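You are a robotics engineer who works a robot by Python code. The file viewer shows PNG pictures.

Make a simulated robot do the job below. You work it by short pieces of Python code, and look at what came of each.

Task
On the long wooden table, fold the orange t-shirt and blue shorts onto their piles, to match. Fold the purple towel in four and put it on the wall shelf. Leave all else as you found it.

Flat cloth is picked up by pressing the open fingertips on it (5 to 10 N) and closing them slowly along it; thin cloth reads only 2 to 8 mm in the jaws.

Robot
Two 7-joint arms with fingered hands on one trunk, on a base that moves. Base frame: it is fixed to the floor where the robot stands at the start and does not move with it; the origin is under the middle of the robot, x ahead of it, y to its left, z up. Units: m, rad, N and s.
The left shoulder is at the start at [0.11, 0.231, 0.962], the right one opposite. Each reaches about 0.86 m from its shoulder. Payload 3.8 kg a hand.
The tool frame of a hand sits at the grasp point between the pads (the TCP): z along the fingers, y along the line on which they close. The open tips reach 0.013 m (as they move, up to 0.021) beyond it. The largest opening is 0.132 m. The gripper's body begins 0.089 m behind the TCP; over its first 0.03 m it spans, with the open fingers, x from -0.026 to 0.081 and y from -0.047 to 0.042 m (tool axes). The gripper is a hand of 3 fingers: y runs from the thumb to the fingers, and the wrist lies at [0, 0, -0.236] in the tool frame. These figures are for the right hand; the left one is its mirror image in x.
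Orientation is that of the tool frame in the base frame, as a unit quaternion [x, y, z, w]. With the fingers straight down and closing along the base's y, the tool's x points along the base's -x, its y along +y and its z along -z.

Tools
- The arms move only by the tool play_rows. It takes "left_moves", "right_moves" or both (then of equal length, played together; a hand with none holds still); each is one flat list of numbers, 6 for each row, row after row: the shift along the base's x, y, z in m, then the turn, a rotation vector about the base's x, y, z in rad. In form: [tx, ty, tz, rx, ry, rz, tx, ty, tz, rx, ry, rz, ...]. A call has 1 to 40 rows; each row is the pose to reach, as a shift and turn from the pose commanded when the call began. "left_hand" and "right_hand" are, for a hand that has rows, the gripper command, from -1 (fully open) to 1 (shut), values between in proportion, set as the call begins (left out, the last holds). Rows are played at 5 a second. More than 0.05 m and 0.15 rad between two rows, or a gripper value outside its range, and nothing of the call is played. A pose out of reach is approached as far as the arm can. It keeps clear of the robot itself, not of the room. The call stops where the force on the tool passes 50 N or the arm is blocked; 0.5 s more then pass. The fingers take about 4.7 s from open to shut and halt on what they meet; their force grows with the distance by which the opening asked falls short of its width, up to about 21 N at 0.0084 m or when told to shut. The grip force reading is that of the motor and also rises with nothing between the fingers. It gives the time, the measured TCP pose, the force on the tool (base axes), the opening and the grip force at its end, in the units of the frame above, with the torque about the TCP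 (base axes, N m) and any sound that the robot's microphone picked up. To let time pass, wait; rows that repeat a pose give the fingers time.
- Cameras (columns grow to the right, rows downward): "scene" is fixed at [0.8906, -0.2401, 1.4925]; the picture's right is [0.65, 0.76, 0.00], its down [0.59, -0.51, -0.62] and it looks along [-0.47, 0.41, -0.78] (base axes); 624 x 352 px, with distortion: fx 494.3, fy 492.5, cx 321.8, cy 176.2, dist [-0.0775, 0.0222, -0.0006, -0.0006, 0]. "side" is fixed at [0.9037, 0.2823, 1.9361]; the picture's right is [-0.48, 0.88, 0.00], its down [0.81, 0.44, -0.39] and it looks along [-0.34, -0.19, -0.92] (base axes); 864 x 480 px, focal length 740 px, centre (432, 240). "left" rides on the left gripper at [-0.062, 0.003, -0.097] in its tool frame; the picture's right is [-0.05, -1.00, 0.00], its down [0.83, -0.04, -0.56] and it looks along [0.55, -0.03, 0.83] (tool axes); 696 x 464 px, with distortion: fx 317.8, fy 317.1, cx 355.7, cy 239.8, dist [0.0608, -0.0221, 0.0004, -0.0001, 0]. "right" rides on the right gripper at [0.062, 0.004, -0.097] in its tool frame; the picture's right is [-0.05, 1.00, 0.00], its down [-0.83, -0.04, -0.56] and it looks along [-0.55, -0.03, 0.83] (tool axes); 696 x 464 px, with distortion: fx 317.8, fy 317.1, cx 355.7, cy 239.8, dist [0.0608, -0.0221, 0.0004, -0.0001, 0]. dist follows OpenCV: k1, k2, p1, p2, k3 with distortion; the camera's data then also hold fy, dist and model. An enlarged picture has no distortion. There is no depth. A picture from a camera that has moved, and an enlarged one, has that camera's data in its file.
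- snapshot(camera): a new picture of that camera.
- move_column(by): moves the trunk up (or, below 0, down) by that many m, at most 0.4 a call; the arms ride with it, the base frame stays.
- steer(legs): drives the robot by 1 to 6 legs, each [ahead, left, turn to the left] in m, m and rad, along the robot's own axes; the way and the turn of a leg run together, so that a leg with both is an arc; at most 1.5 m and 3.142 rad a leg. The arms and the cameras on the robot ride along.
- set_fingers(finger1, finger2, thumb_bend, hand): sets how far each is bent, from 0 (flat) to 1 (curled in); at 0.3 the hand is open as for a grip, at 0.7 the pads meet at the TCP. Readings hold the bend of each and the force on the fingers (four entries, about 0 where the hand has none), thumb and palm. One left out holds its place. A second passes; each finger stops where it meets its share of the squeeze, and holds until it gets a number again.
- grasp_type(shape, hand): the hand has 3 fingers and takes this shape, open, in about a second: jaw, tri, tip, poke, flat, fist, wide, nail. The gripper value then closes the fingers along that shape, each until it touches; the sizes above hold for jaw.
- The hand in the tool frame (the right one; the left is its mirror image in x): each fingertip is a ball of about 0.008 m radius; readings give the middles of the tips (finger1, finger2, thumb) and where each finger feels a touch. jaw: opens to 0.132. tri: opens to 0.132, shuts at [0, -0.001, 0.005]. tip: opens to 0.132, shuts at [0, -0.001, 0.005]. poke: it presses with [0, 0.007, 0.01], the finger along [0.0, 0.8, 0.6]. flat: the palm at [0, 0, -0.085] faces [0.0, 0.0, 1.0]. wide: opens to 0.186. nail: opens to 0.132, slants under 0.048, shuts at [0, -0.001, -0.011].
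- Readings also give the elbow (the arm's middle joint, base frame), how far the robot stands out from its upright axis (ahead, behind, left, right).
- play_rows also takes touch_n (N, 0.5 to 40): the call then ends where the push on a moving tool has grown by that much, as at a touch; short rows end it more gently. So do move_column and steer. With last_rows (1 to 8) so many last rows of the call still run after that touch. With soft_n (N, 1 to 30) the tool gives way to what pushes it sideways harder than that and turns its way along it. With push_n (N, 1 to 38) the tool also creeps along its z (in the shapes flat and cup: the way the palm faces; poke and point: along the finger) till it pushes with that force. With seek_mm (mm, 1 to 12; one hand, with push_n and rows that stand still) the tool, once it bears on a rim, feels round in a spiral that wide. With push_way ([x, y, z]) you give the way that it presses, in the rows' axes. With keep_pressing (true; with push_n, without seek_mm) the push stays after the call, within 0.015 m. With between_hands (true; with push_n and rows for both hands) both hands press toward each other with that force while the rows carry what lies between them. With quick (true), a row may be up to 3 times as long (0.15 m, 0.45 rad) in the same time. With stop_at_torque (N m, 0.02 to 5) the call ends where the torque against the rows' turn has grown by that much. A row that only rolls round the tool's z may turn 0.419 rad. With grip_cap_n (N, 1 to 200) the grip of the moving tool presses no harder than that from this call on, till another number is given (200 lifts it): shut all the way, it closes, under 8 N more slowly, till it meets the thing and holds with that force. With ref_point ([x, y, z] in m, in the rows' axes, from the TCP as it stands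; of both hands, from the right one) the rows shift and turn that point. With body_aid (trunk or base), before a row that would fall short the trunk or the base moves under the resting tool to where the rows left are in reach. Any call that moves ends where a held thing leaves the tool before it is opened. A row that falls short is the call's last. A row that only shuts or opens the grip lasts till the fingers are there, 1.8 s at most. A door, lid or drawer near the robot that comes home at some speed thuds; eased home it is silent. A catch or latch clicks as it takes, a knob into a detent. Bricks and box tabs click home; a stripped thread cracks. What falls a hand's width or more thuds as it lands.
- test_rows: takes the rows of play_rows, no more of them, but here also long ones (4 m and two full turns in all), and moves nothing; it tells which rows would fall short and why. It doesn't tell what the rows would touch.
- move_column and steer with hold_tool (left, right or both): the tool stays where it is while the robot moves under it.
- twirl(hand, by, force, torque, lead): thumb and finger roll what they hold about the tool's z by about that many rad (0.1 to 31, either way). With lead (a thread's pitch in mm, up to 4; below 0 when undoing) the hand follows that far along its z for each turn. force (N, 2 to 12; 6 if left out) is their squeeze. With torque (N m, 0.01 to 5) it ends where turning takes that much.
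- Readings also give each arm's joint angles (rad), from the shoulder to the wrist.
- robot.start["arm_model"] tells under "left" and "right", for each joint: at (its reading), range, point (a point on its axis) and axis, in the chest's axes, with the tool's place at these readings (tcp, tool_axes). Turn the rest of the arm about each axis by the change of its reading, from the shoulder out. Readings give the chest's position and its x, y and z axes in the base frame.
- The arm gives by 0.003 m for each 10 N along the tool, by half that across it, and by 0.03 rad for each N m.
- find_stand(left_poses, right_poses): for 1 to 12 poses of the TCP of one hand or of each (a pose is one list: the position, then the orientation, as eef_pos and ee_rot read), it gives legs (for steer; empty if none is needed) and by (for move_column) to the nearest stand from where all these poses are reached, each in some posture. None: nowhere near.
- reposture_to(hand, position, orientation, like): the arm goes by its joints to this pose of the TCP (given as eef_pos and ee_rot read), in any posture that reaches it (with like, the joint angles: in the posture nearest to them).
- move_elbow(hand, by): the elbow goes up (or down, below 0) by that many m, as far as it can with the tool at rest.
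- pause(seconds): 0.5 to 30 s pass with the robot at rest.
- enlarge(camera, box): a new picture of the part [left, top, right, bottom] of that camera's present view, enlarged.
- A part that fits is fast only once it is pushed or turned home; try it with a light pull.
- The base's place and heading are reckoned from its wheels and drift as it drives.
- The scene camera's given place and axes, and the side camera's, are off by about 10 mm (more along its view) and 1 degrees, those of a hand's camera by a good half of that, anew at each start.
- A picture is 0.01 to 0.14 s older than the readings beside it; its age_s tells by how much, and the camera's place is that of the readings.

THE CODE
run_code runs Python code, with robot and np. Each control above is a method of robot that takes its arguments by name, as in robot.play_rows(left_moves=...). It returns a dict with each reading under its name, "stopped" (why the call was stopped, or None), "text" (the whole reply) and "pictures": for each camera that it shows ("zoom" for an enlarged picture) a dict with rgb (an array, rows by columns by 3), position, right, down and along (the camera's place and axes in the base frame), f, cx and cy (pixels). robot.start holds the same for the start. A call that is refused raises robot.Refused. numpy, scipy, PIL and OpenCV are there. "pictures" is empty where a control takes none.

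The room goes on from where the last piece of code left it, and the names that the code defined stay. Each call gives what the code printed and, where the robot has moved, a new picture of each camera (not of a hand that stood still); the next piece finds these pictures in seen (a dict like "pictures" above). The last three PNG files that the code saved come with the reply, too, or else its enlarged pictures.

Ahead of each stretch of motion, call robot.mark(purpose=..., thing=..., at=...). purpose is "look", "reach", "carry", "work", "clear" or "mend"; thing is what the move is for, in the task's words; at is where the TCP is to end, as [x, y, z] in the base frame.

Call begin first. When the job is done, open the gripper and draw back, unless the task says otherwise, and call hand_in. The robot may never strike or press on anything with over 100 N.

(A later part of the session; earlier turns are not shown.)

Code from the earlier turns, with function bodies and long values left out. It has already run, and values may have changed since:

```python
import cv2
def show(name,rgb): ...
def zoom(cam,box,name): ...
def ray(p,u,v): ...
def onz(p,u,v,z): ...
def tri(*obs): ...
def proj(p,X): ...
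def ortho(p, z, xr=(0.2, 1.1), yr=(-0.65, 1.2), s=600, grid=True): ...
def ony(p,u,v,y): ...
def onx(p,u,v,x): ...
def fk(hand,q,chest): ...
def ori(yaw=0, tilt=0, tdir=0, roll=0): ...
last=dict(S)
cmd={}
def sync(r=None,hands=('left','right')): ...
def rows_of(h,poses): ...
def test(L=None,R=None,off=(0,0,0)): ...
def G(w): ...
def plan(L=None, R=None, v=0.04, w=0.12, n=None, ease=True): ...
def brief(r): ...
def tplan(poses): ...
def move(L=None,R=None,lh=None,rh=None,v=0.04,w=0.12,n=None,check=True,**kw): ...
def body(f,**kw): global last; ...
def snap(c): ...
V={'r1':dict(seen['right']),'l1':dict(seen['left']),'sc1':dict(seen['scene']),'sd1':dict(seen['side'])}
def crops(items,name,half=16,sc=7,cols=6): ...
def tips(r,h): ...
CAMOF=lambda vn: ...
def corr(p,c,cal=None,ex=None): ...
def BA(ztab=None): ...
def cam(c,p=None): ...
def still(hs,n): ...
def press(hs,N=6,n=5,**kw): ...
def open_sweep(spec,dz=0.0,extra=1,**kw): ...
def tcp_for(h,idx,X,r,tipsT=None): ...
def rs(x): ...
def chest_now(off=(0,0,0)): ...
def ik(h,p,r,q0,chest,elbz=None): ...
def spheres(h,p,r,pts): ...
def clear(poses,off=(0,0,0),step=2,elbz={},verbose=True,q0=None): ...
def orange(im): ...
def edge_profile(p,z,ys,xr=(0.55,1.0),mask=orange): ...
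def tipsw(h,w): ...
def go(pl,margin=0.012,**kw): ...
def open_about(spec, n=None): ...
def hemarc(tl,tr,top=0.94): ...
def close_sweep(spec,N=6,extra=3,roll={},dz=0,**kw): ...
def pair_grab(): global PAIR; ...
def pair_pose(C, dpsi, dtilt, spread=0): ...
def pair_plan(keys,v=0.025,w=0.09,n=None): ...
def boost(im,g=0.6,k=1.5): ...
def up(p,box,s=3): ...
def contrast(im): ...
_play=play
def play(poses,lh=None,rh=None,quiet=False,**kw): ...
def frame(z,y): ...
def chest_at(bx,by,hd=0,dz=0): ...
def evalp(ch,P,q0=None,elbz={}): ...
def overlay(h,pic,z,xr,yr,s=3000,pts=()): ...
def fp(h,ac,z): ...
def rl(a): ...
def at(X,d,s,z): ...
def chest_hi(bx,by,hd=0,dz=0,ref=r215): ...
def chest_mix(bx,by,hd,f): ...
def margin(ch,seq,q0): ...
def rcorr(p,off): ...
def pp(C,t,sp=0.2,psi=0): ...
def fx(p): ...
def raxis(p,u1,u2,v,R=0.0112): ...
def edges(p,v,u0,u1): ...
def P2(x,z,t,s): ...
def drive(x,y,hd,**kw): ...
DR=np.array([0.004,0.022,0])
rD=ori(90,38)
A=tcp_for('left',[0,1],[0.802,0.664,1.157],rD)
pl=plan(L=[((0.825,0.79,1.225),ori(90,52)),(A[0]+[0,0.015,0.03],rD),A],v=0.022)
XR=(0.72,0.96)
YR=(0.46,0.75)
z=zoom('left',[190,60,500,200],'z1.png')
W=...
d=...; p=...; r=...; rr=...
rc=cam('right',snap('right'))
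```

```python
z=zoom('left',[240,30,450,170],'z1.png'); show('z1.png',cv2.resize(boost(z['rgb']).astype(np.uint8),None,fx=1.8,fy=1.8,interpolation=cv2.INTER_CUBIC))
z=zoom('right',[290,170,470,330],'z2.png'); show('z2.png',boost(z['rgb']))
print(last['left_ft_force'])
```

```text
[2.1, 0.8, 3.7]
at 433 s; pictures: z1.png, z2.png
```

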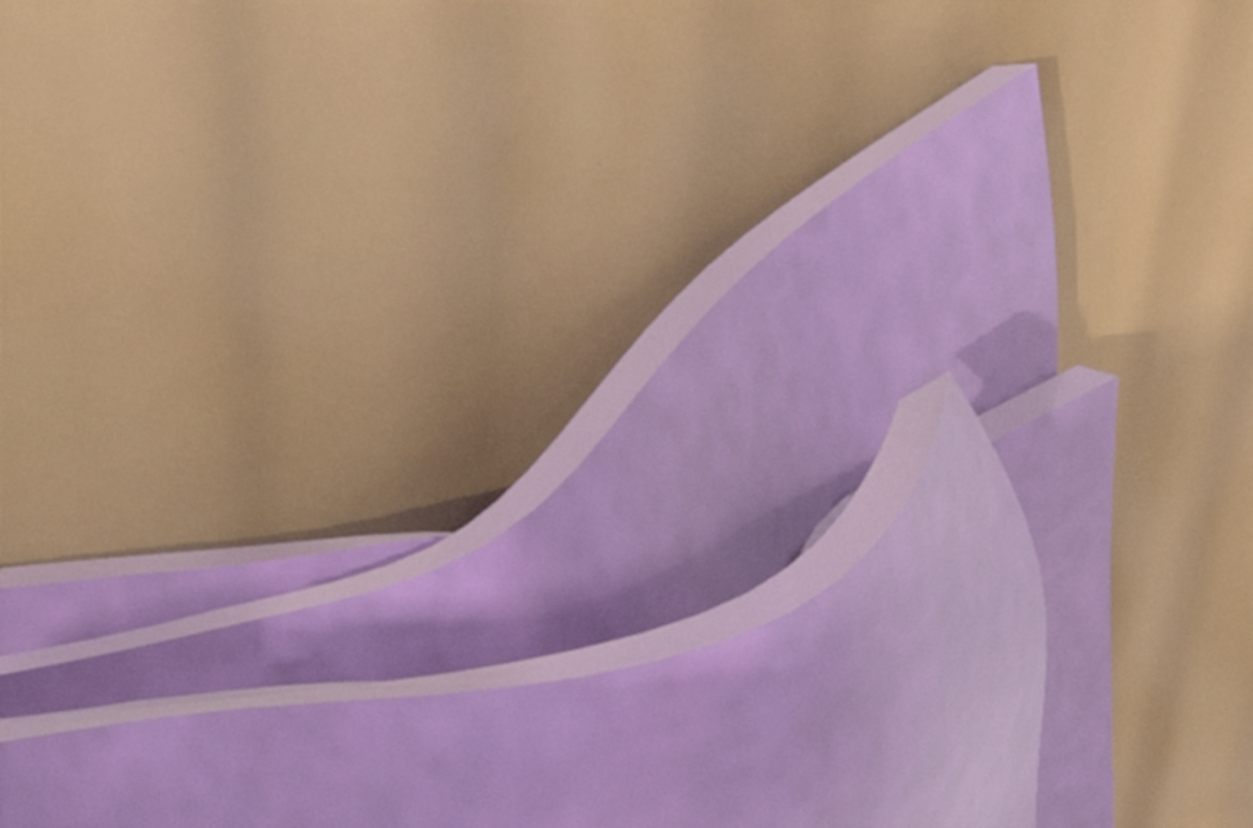

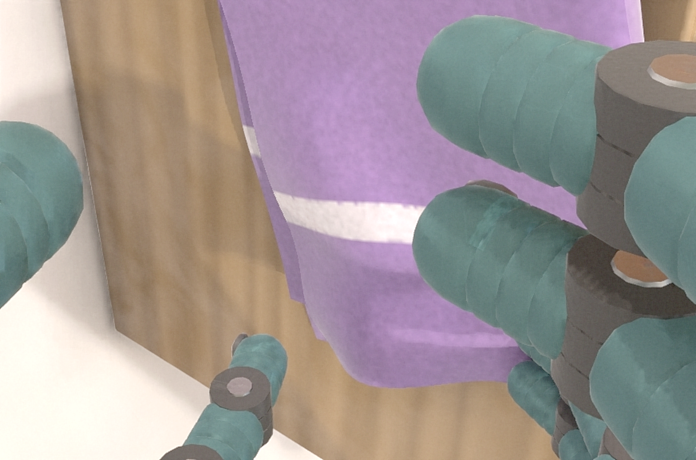

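```python
HD=15; nrm=np.array([np.cos(np.radians(HD)),np.sin(np.radians(HD)),0])
rL=ori(90+HD,11,HD); rR=ori(90+HD,12,HD)
gL=tcp_for('left',2,[0.793,0.659,1.150],rL,tipsw('left',0.06)); gR=tcp_for('right',2,[0.819,0.514,1.154],rR,tipsw('right',0.042))
print(gL[0].round(3),gR[0].round(3),np.linalg.norm(gL[0]-gR[0]))
up=lambda g,dz:(g[0]+[0,0,dz],g[1])
pl=plan(L=[(cmd['left'][0]+[0,0,0.025],ori(90,34)),up(gL,0.035),up(gL,0.018)],R=[((0.765,0.50,1.25),ori(95,30,5)),up(gR,0.05),up(gR,0.018)],v=0.018)
print(len(pl['left']),tplan(pl)); b=clear(pl,step=1)
print(test(L=[up(gL,-0.01)],R=[up(gR,-0.01)]))
```

```text
[0.755 0.649 1.146] [0.79  0.506 1.151] 0.14692296590229612
11 every row is in reach
left q end [ 2.14  0.68 -1.18  1.01 -1.55  1.84  1.07] elbow [0.511 0.829 1.286]
right q end [ 2.14  0.51 -1.05  0.71  1.48 -1.8  -2.72] elbow [0.517 0.339 1.278]
{('left', 'shelf'): (np.float64(0.05), 0, 'hand'), ('right', 'shelf'): (np.float64(0.056), 10, 'hand'), ('arms',): (np.float64(0.053), 10, 'hand', 'hand')}
every row is in reach
left fingertips at the last pose, as now bent (base frame): [[0.712, 0.649, 1.121], [0.718, 0.626, 1.121], [0.797, 0.659, 1.139]]
right fingertips at the last pose, as now bent (base frame): [[0.767, 0.488, 1.131], [0.761, 0.511, 1.131], [0.818, 0.514, 1.143]]
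at 433 s; pictures: scene, side
```

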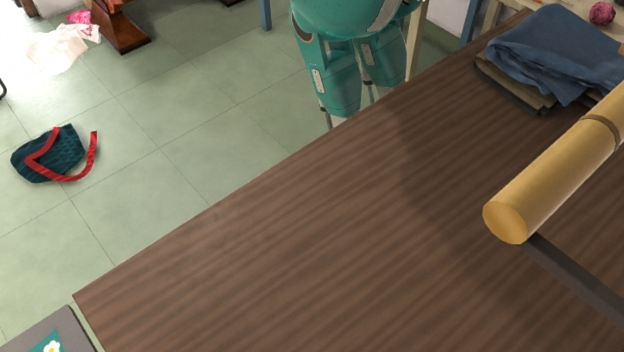

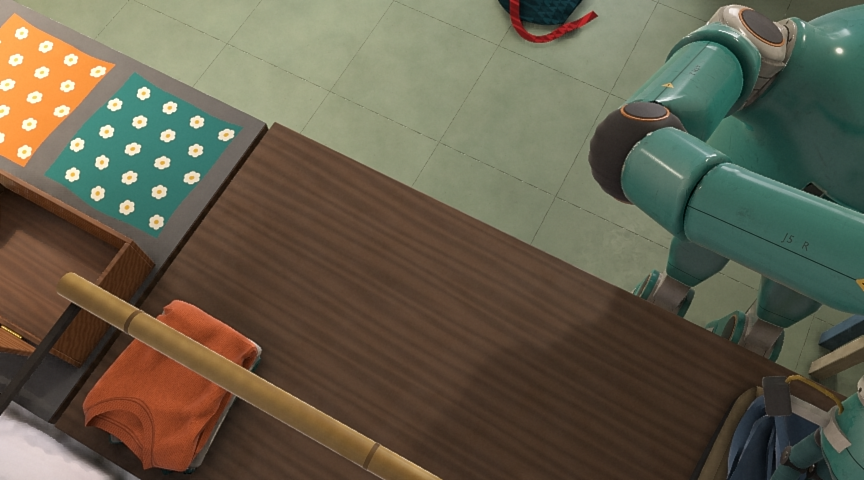

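```python
robot.mark(purpose='mend',thing='purple towel',at=[0.79,0.506,1.169])
r=go(pl,lh=G(0.06),rh=G(0.042))
lc=cam('left',snap('left')); rc=cam('right',snap('right'))
show('map3.png',np.hstack([overlay('left',lc,1.135,(0.69,0.95),(0.52,0.76),2600),overlay('right',rc,1.138,(0.69,0.95),(0.42,0.66),2600)]))
print(tips(last,'left').round(3),tips(last,'right').round(3))
```

```text
{('left', 'shelf'): (np.float64(0.05), 0, 'hand'), ('right', 'shelf'): (np.float64(0.056), 10, 'hand'), ('arms',): (np.float64(0.053), 10, 'hand', 'hand')}
t 435.8 stopped: None
  left pos [0.7545, 0.6491, 1.1629] F [0.3, 0.2, -0.4] w 0.0598 ff 0.1 [0.0, 0.0, 0.0, 0.0, 0.1, 0.0] q [2.166, 0.698, -1.25, 1.038, -1.491, 1.799, 1.079] elb [0.5081, 0.8331, 1.294]
  right pos [0.7895, 0.5079, 1.1695] F [0.3, -0.3, -0.8] w 0.0425 ff 0.0 [0.1, 0.1, 0.0, 0.0, 0.1, 0.0] q [2.136, 0.51, -1.04, 0.717, 1.468, -1.808, -2.717] elb [0.518, 0.3389, 1.2768]
[[0.716 0.652 1.151]
 [0.723 0.628 1.151]
 [0.793 0.659 1.166]] [[0.767 0.489 1.159]
 [0.76  0.512 1.158]
 [0.818 0.516 1.172]]
at 436 s; pictures: scene, right, left, side, map3.png
```

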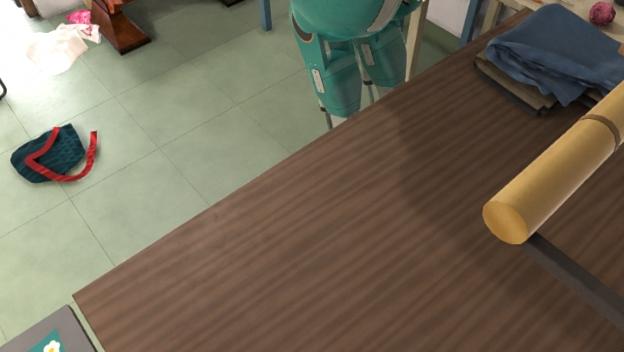

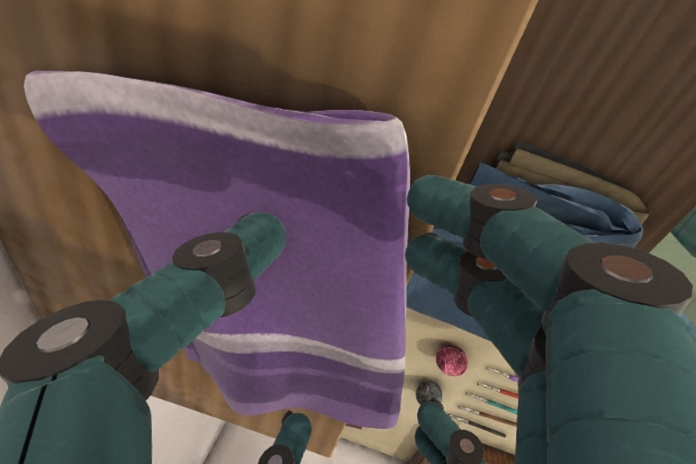

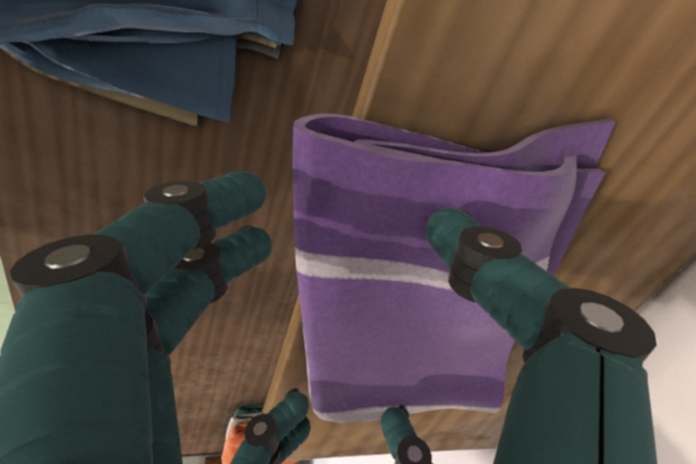

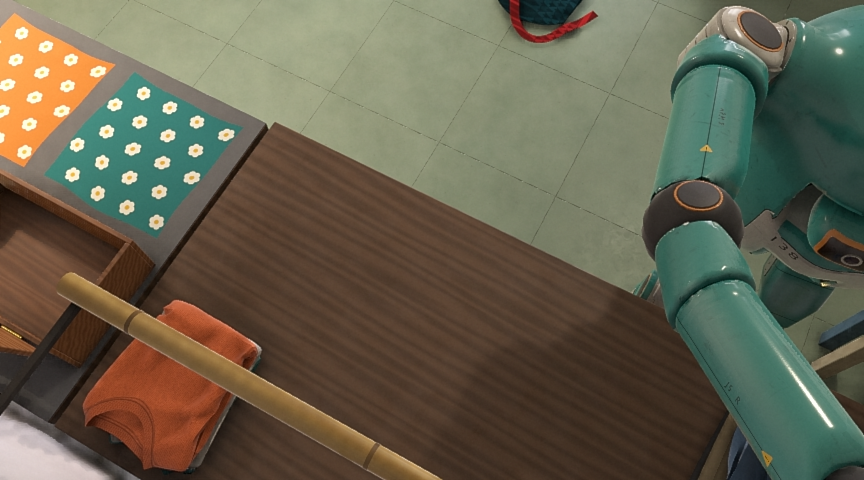

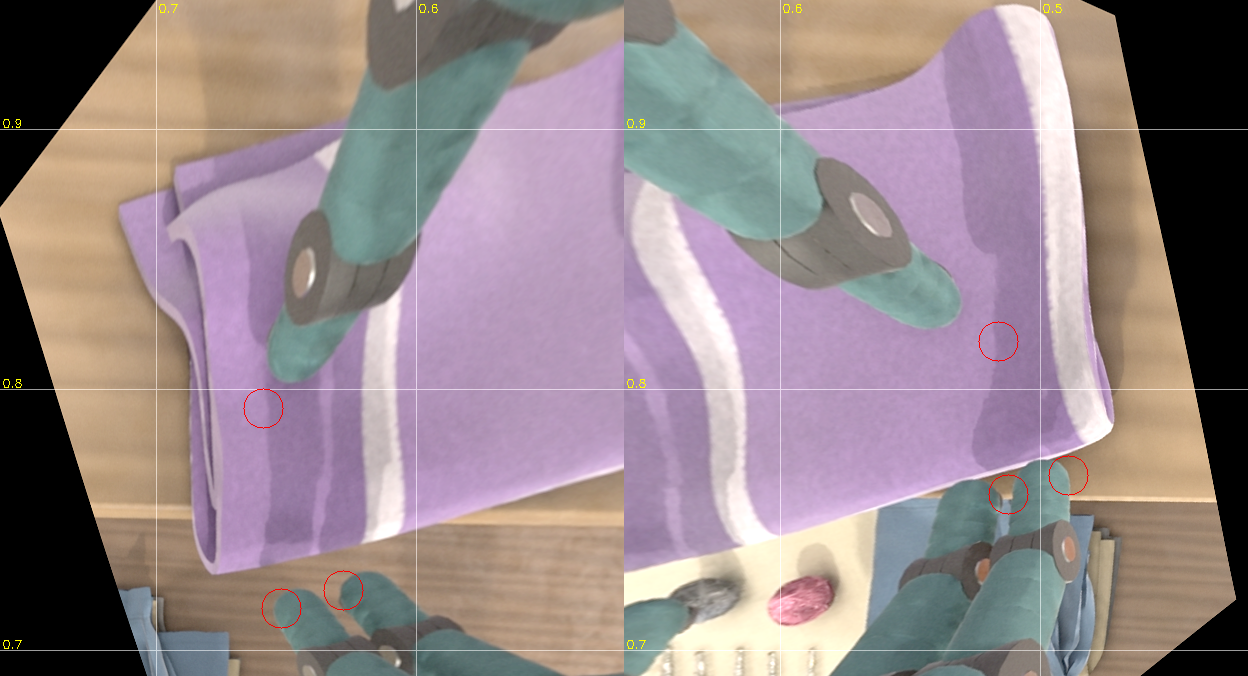

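```python
pl=plan(L=[(cmd['left'][0]+[0,-0.002,-0.023],cmd['left'][1])],R=[(cmd['right'][0]+[-0.001,0,-0.023],cmd['right'][1])],v=0.009)
r=go(pl,quiet=True)
for k in range(3):
    r=press(['left','right'],4.5,4)
    if min(r[h+'_ft_force'][2] for h in cmd)>2.5: break
print(tips(last,'left').round(4),tips(last,'right').round(4))
r=close_sweep({'left':(0.06,-1),'right':(0.042,-1)},N=4.5,extra=2,dz=0.005,grip_cap_n=16)
print(tips(last,'left').round(4),tips(last,'right').round(4))
```

```text
{('left', 'shelf'): (np.float64(0.028), 3, 'hand'), ('right', 'shelf'): (np.float64(0.033), 3, 'hand'), ('arms',): (np.float64(0.051), 3, 'hand', 'hand')}
t 438.2 stopped: None
  left pos [0.7548, 0.6464, 1.1381] F [0.2, 1.3, 3.3] w 0.0601 ff 0.1 [0.1, 0.0, 0.1, 0.1, 0.0, 0.0] q [2.122, 0.71, -1.257, 1.105, -1.504, 1.758, 1.119] elb [0.5109, 0.8409, 1.282]
  right pos [0.7894, 0.5073, 1.1438] F [-1.1, -1.2, 5.2] w 0.0414 ff 0.1 [0.1, 3.4, 0.0, 0.0, 0.0, 0.0] q [2.086, 0.546, -1.075, 0.819, 1.497, -1.761, -2.663] elb [0.5231, 0.3239, 1.2639]
  | right_touch: [-, [-0.0148, 0.0287, 0.0142], -]
[[0.7165 0.649  1.126 ]
 [0.7235 0.6253 1.1259]
 [0.7925 0.6567 1.1421]] [[0.7668 0.4887 1.133 ]
 [0.7598 0.5117 1.1324]
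 [0.8178 0.5151 1.1453]]
t 441.4 stopped: None
  left pos [0.784, 0.6533, 1.1435] F [-0.6, -1.2, 2.8] w 0.0036 ff 16.3 [0.0, 0.0, 0.1, 0.1, 0.0, 0.0] q [2.14, 0.639, -1.272, 0.892, -1.527, 1.752, 0.977] elb [0.514, 0.8171, 1.2821]
  right pos [0.8095, 0.5139, 1.1454] F [-0.5, 1.1, 3.5] w 0.0112 ff 16.0 [0.0, 0.0, 0.0, 0.0, 0.0, 0.0] q [2.135, 0.435, -1.091, 0.564, 1.471, -1.737, -2.803] elb [0.5189, 0.3631, 1.2699]
[[0.7794 0.6643 1.1371]
 [0.7854 0.6407 1.1376]
 [0.8019 0.6577 1.143 ]] [[0.808  0.5012 1.1394]
 [0.8029 0.524  1.1403]
 [0.8277 0.5185 1.1469]]
at 441 s; pictures: scene, right, left, side
```

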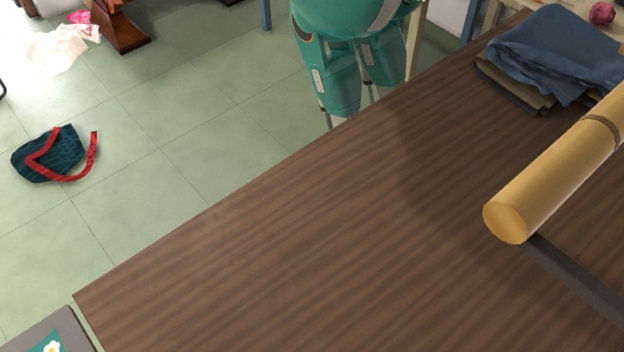

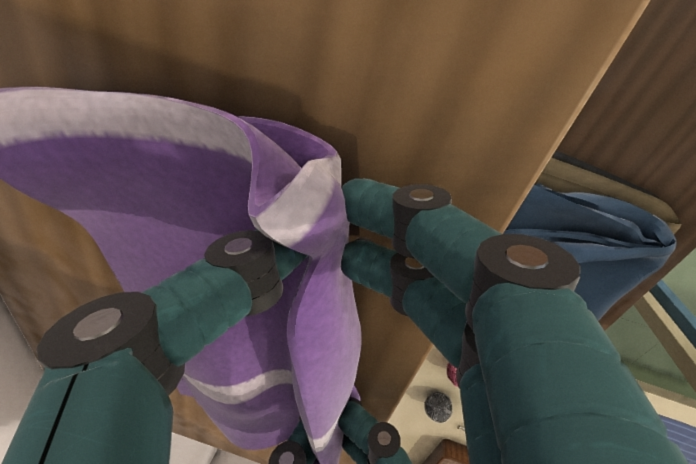

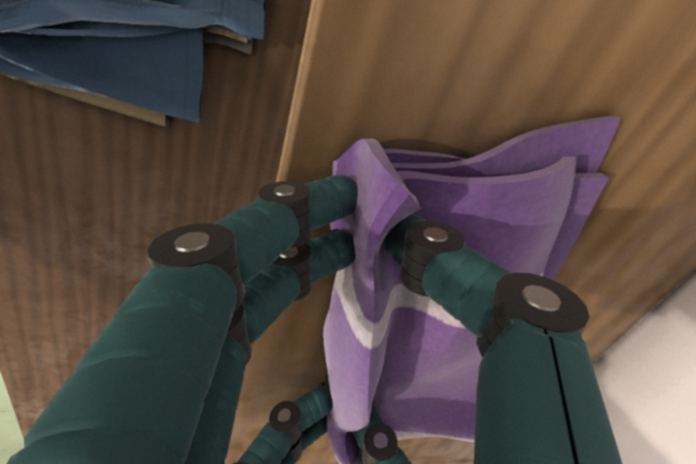

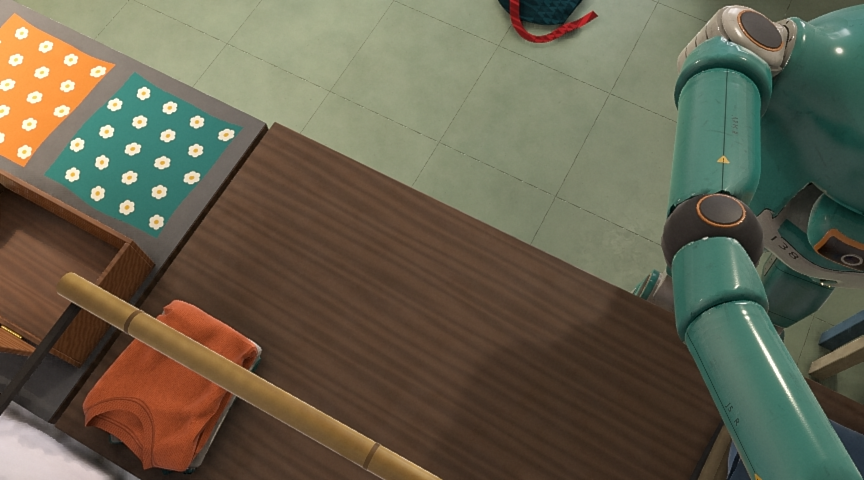

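```python
z=zoom('left',[300,115,480,255],'z1.png'); show('z1.png',cv2.resize(boost(z['rgb']).astype(np.uint8),None,fx=1.8,fy=1.8,interpolation=cv2.INTER_CUBIC))
z=zoom('right',[250,340,420,463],'z2.png'); show('z2.png',cv2.resize(boost(z['rgb']).astype(np.uint8),None,fx=1.5,fy=1.5,interpolation=cv2.INTER_CUBIC))
z=zoom('right',[210,100,400,280],'z3.png'); show('z3.png',boost(z['rgb']))
print(last['left_fingertips'],last['right_fingertips'])
```

```text
[[-0.0118, 0.0029, 0.0059], [0.0125, 0.003, 0.0055], [0.0003, -0.0179, 0.0042]] [[0.0118, 0.006, 0.0049], [-0.0115, 0.0047, 0.0041], [0.0003, -0.0187, 0.0026]]
at 441 s; pictures: z1.png, z2.png, z3.png
```

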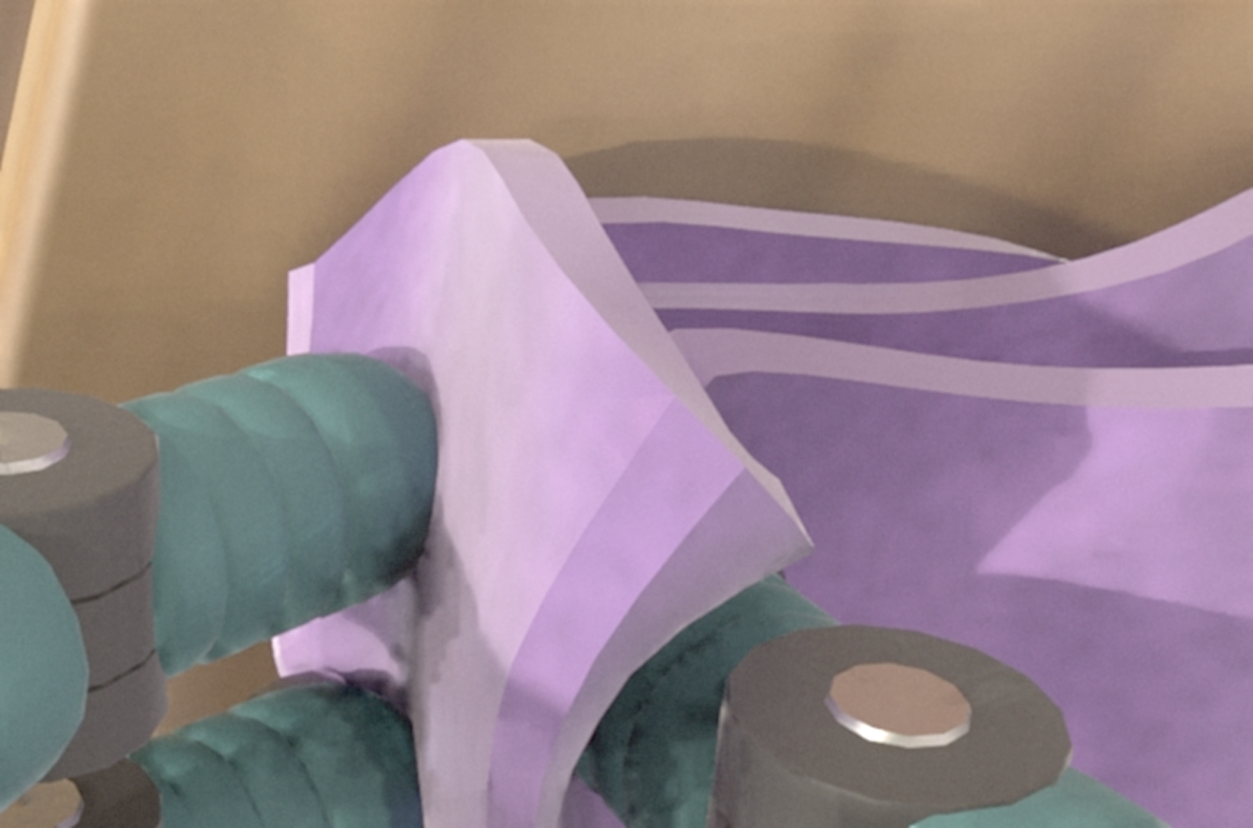

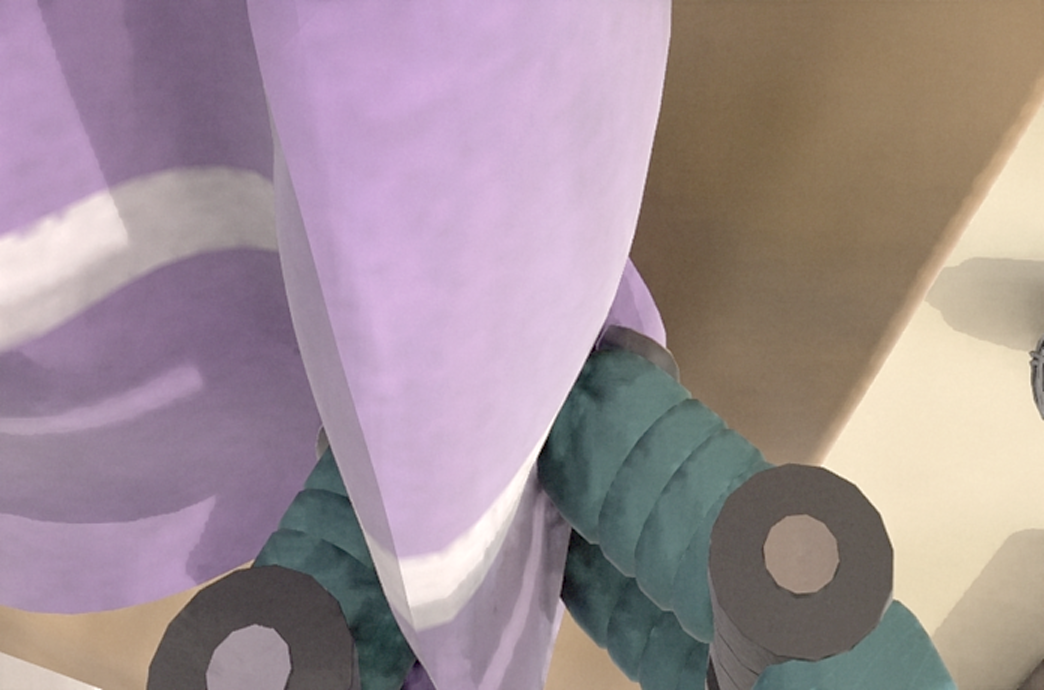

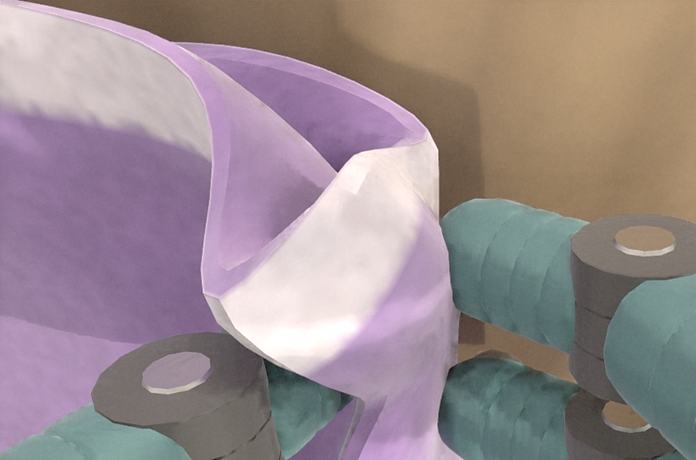

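```python
pair_grab(); C=PAIR['C']; print(C)
robot.mark(purpose='mend',thing='purple towel',at=[0.89,0.51,1.275])
pl=pair_plan([(C,0,0),(C+[0.004,0,0.04],-1,10),((0.835,0.585,1.225),-8,30),((0.885,0.585,1.275),-14,47)],v=0.016,w=0.07)
print(len(pl['left']))
r=go(pl)
```

```text
[0.79675 0.5836  1.14445]
16
{('left', 'shelf'): (np.float64(0.033), 0, 'hand'), ('right', 'shelf'): (np.float64(0.035), 0, 'hand'), ('arms',): (np.float64(0.048), 0, 'hand', 'hand')}
t 445.1 stopped: None
  left pos [0.891, 0.6562, 1.2716] F [0.1, -0.1, -0.9] w 0.0036 ff 16.4 [0.0, 0.1, 0.0, 0.0, 0.0, 0.0] q [2.176, 0.826, -1.29, 1.203, -2.009, 1.192, 0.974] elb [0.4959, 0.8722, 1.301]
  right pos [0.8812, 0.5135, 1.2728] F [0.2, -0.2, -0.2] w 0.0094 ff 15.5 [0.0, 0.1, 0.0, 0.0, 0.0, 0.1] q [2.164, 0.653, -1.18, 1.138, 0.955, -1.356, -2.192] elb [0.512, 0.2972, 1.2909]
at 445 s; pictures: scene, right, left, side
```

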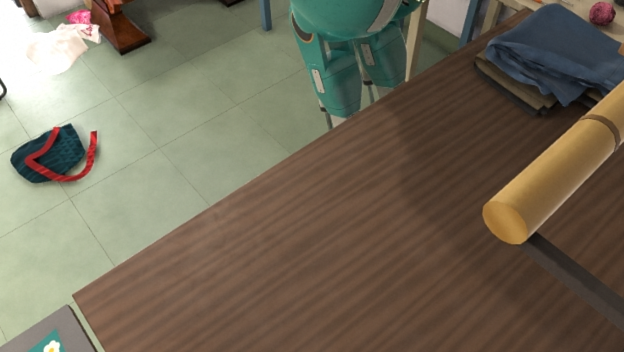

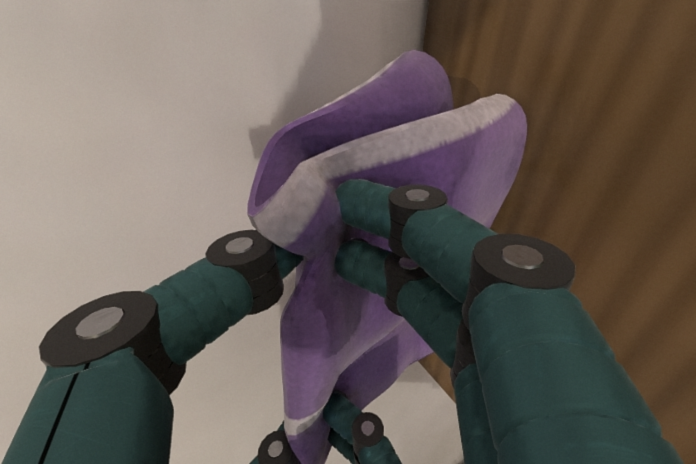

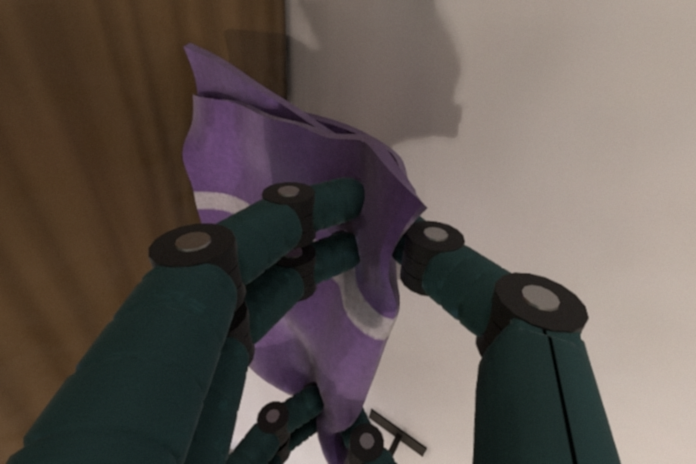

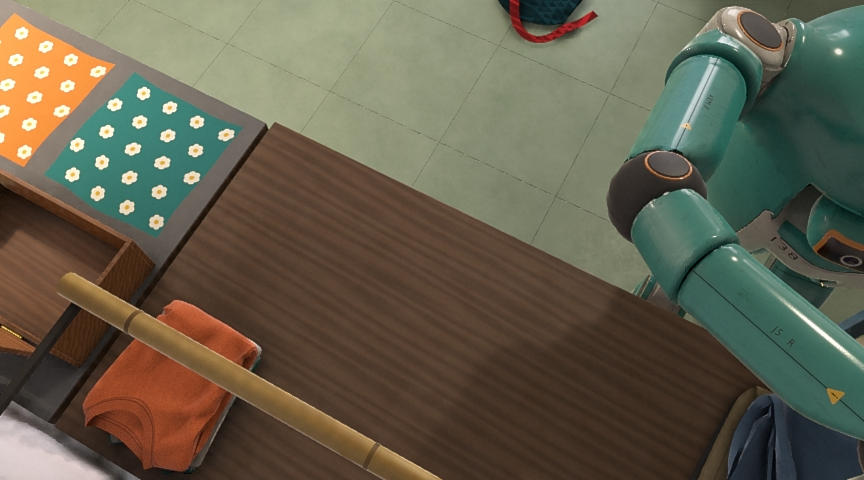

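```python
lc=cam('left'); rc=cam('right'); rc2=rcorr(rc,[0,0.01,0])
zl=corr(zoom('left',[160,20,440,240],'z1.png'),'left'); show('z1.png',boost(zl['rgb']))
im=np.ascontiguousarray(boost(rc['rgb']).astype(np.uint8)); im=cv2.resize(im,None,fx=2,fy=2,interpolation=cv2.INTER_CUBIC)
for nm,uv,col in [('b',(195,97),(255,0,0)),('3',(187,44),(0,160,0)),('s',(194,200),(0,0,255))]:
    for z in np.arange(1.13,1.21,0.01):
        X=onz(lc,*uv,z); u,v=proj(rc2,X)[0]*2; cv2.circle(im,(int(u),int(v)),3,col,-1)
        if nm=='b': cv2.putText(im,f'{z:.2f}',(int(u)+4,int(v)),0,0.4,col,1)
    print(nm,[onz(lc,*uv,z).round(3) for z in (1.15,1.17,1.19)])
show('z2.png',im[400:,500:1100])
print('R bottom',[onz(rc,510,96,z).round(3) for z in (1.14,1.16,1.18)],'R top',[onz(rc,420,52,z).round(3) for z in (1.14,1.16,1.18)])
print(tips(last,'left').round(3),tips(last,'right').round(3))
```

```text
b [array([0.919, 0.678, 1.15 ]), array([0.906, 0.683, 1.17 ]), array([0.892, 0.689, 1.19 ])]
3 [array([0.921, 0.702, 1.15 ]), array([0.907, 0.705, 1.17 ]), array([0.893, 0.708, 1.19 ])]
s [array([0.905, 0.619, 1.15 ]), array([0.893, 0.632, 1.17 ]), array([0.881, 0.644, 1.19 ])]
R bottom [array([0.925, 0.482, 1.14 ]), array([0.911, 0.479, 1.16 ]), array([0.896, 0.476, 1.18 ])] R top [array([1.006, 0.461, 1.14 ]), array([0.983, 0.461, 1.16 ]), array([0.96, 0.46, 1.18])]
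[[0.894 0.668 1.267]
 [0.893 0.644 1.27 ]
 [0.905 0.657 1.285]] [[0.883 0.502 1.267]
 [0.882 0.525 1.268]
 [0.893 0.515 1.287]]
at 447 s; pictures: z1.png, z2.png
```

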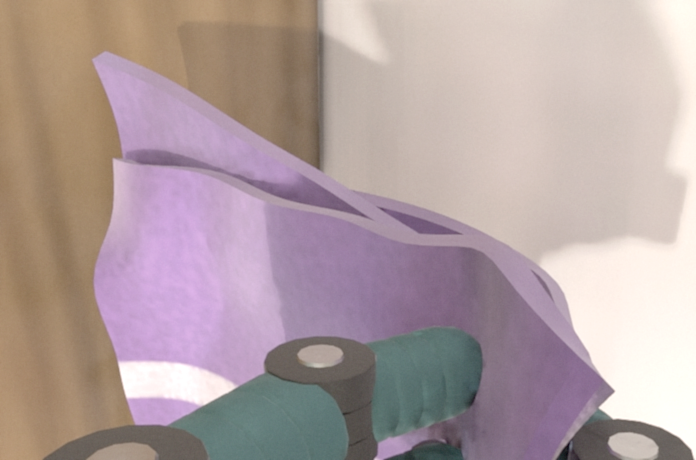

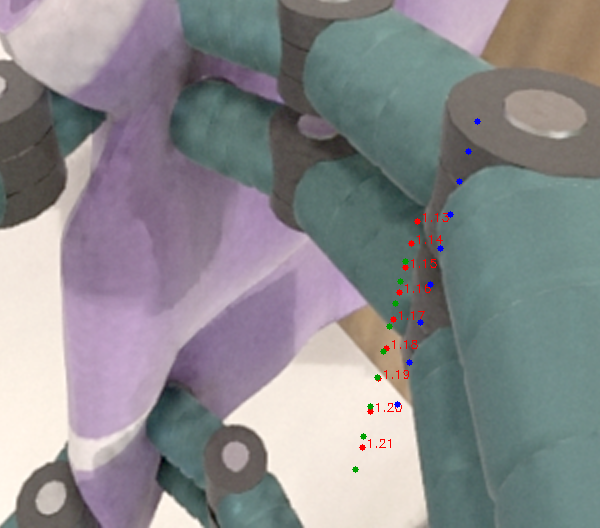

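```python
robot.mark(purpose='mend',thing='purple towel',at=[0.885,0.51,1.222])
K=[(0.885,1.275,47),(0.918,1.268,47),(0.928,1.248,46),(0.912,1.236,46),(0.885,1.222,46)]
pl=pair_plan([((x,0.585,z),-14,t) for x,z,t in K],v=0.009)
print(len(pl['left']))
r=go(pl)
z=zoom('left',[160,20,440,240],'z1.png'); show('z1.png',boost(z['rgb']))
```

```text
15
{('arms',): (np.float64(0.048), 0, 'hand', 'hand')}
t 450.1 stopped: None
  left pos [0.8905, 0.6567, 1.2187] F [0.2, -0.6, -0.6] w 0.0036 ff 15.5 [0.0, 0.0, 0.0, 0.1, 0.0, 0.0] q [2.093, 0.852, -1.306, 1.312, -2.073, 1.162, 1.07] elb [0.502, 0.8859, 1.278]
  right pos [0.8811, 0.5131, 1.2201] F [0.2, 0.1, 0.0] w 0.0094 ff 16.4 [0.1, 0.0, 0.0, 0.1, 0.0, 0.1] q [2.072, 0.675, -1.192, 1.251, 0.897, -1.347, -2.105] elb [0.52, 0.2828, 1.2641]
at 450 s; pictures: scene, right, left, side, z1.png
```

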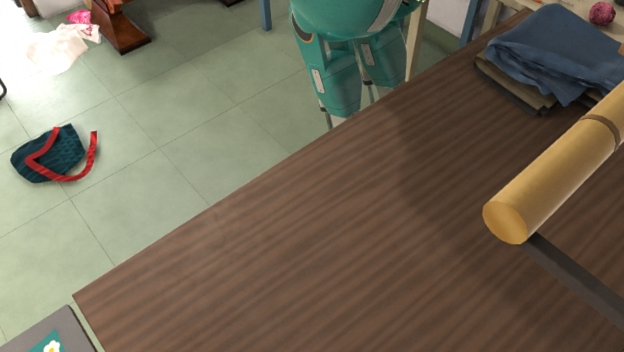

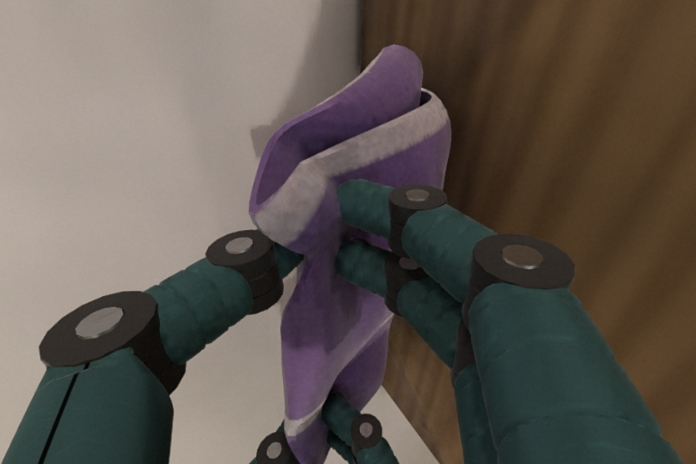

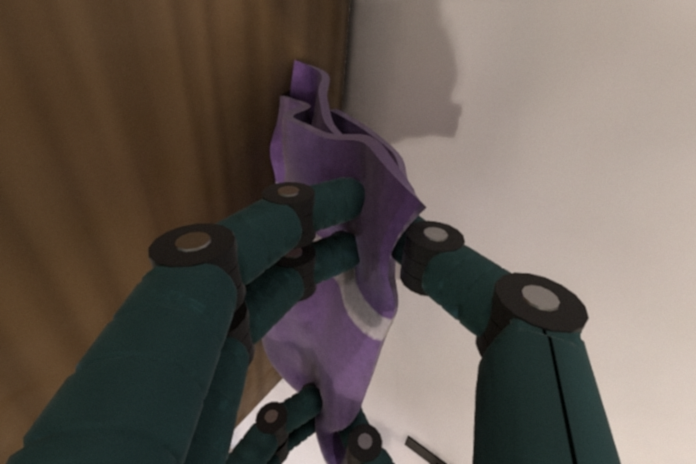

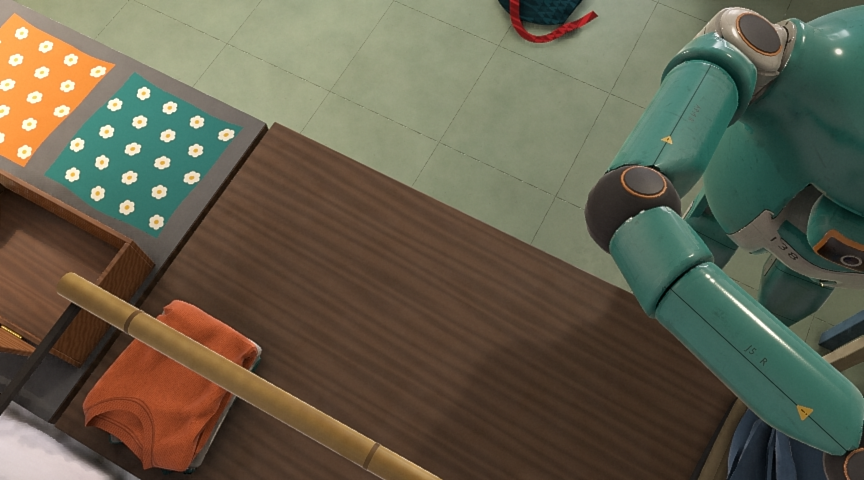

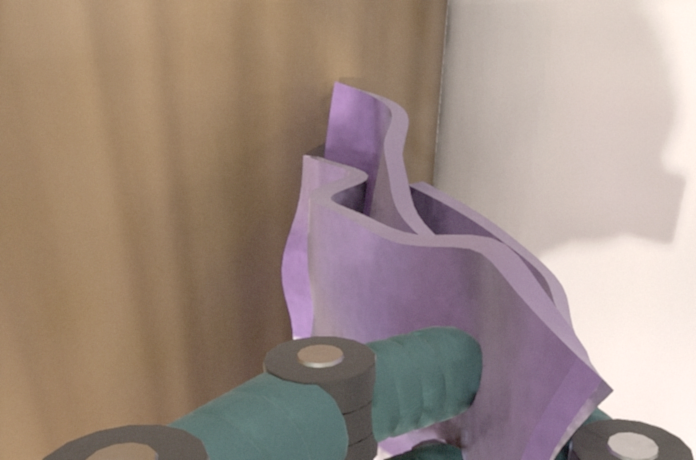

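```python
robot.mark(purpose='mend',thing='purple towel',at=[0.43,0.25,1.13])
K=[(0.885,1.222,46),(0.87,1.27,44),(0.78,1.295,34),(0.63,1.29,18)]
pl=pair_plan([((x,0.585,z),-14,t) for x,z,t in K],v=0.028)
r=go(pl,quiet=True)
r=drive(-0.02,0.29,0)
r=body(robot.move_column,by=-0.16)
```

```text
{('arms',): (np.float64(0.048), 0, 'hand', 'hand')}
t 456.9 stopped: None
  left pos [0.4556, 0.3837, 1.2866] F [0.1, -2.6, -0.7] w 0.0032 ff 16.0 [0.0, 0.1, 0.0, 0.1, 0.0, 0.0] q [2.395, 1.026, -1.169, 1.653, -1.389, 1.787, 1.213] elb [0.2619, 0.6468, 1.3639]
  right pos [0.4457, 0.2416, 1.2881] F [0.2, 2.6, -0.3] w 0.0086 ff 16.2 [0.0, 0.0, 0.0, 0.0, 0.0, 0.0] q [2.466, 0.878, -1.218, 1.593, 1.744, -1.798, -1.873] elb [0.2661, -0.023, 1.3809]
  base [-0.0215, 0.2922, -0.006] chest [-0.0105, 0.2882, 1.1504] [[0.9609, -0.0032, -0.277], [0.0034, 1.0, 0.0003], [0.277, -0.0012, 0.9609]] travel [-0.446, 0.036] out [0.51, 0.28, 0.42, 0.37]
t 459.5 stopped: None
  left pos [0.4554, 0.3836, 1.1278] F [-0.2, -2.6, -1.0] w 0.0032 ff 15.9 [0.0, 0.0, 0.0, 0.0, 0.0, 0.1] q [2.618, 1.031, -0.949, 1.756, -1.417, 2.011, 1.356] elb [0.3291, 0.6401, 1.172]
  right pos [0.4455, 0.2422, 1.1288] F [0.3, 2.5, -0.5] w 0.0086 ff 16.3 [0.1, 0.0, 0.0, 0.0, 0.0, 0.1] q [2.697, 0.883, -1.025, 1.693, 1.709, -2.011, -1.735] elb [0.332, -0.0159, 1.1921]
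  base [-0.0216, 0.2922, -0.006] chest [0.0354, 0.2882, 0.9882] [[0.8352, -0.0028, -0.55], [0.0034, 1.0, 0.0], [0.55, -0.0019, 0.8352]] travel [-0.286, 0.196] out [0.51, 0.29, 0.42, 0.37]
at 460 s; pictures: scene, right, left, side
```

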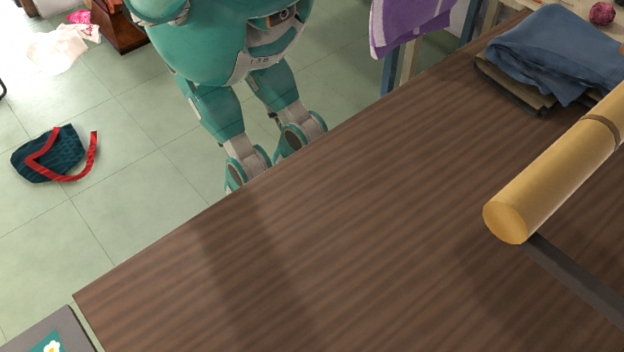

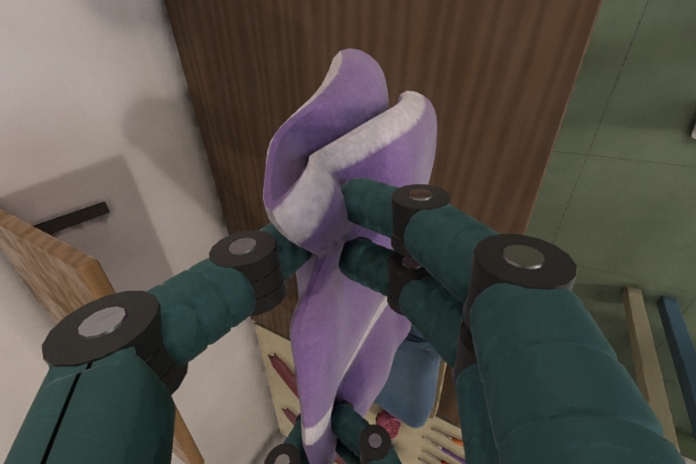

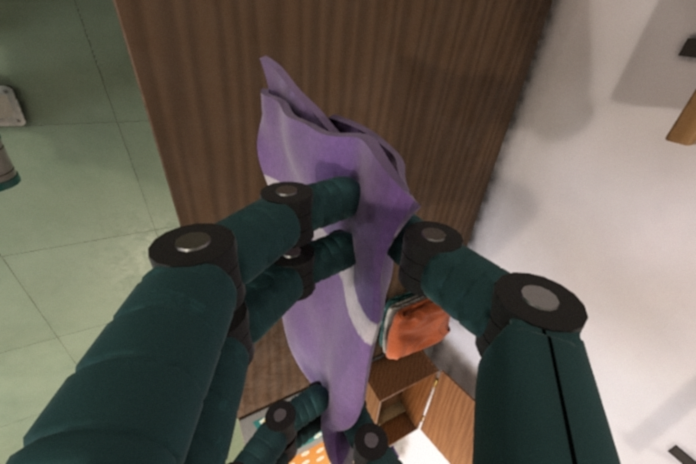

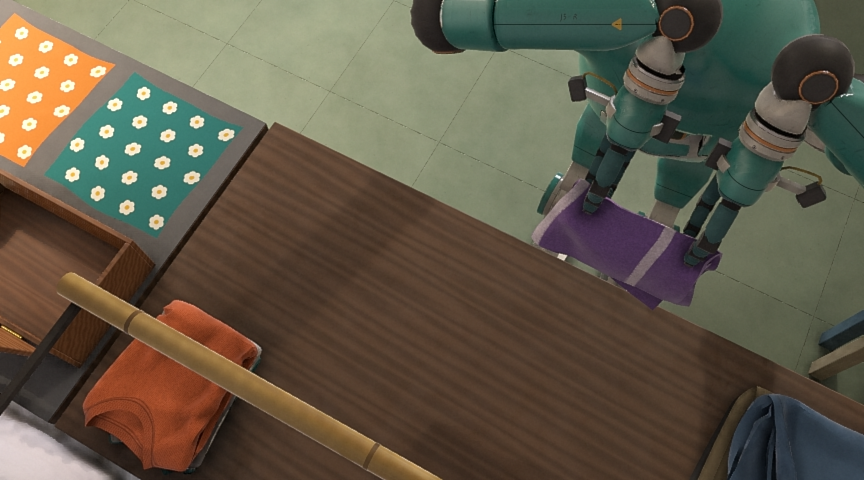

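```python
import inspect
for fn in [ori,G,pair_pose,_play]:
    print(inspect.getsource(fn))
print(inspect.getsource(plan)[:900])
ims=[]
for c in ['side','scene','left','right']:
    p=snap(c); ims.append(p)
show('a.png',ims[0]['rgb']); show('b.png',ims[1]['rgb'])
show('c.png',np.hstack([boost(ims[2]['rgb']),boost(ims[3]['rgb'])]))
print(cmd['left'][0],cmd['right'][0],DR)
```

```text
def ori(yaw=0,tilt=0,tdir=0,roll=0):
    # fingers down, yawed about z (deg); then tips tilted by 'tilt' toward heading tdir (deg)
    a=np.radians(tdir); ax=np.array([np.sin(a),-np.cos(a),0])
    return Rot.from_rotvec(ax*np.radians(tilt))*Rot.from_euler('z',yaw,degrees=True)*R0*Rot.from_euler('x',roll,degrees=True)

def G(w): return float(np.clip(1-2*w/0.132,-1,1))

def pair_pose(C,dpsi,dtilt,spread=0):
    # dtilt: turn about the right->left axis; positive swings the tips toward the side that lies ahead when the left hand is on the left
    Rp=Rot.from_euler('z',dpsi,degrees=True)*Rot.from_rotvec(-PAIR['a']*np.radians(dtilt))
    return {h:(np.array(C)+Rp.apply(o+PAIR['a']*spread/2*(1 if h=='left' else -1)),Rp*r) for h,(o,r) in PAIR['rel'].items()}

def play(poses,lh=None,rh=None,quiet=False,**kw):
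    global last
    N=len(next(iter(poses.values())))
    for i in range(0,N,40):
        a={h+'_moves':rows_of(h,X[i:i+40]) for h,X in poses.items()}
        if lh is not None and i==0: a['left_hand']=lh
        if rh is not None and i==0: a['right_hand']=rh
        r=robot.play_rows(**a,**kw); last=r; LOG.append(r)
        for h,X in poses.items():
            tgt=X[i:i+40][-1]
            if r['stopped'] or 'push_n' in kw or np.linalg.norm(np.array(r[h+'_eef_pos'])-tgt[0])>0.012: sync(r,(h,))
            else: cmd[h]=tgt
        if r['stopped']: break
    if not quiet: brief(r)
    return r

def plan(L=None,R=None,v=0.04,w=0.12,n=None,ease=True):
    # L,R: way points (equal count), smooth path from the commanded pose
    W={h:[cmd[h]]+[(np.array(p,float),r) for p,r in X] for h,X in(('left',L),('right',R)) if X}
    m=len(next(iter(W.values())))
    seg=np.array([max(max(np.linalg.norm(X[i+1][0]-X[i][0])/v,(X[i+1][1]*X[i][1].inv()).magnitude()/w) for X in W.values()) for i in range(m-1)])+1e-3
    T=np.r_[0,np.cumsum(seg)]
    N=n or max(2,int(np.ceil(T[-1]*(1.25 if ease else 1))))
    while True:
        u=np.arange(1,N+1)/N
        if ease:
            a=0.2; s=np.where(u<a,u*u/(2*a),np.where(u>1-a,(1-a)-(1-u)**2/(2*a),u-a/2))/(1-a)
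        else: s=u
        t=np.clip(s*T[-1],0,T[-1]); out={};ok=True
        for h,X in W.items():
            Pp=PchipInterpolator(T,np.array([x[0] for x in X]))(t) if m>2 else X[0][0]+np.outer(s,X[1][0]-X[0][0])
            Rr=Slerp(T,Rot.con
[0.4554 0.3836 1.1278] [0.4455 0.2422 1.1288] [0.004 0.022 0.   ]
at 460 s; pictures: a.png, b.png, c.png
```

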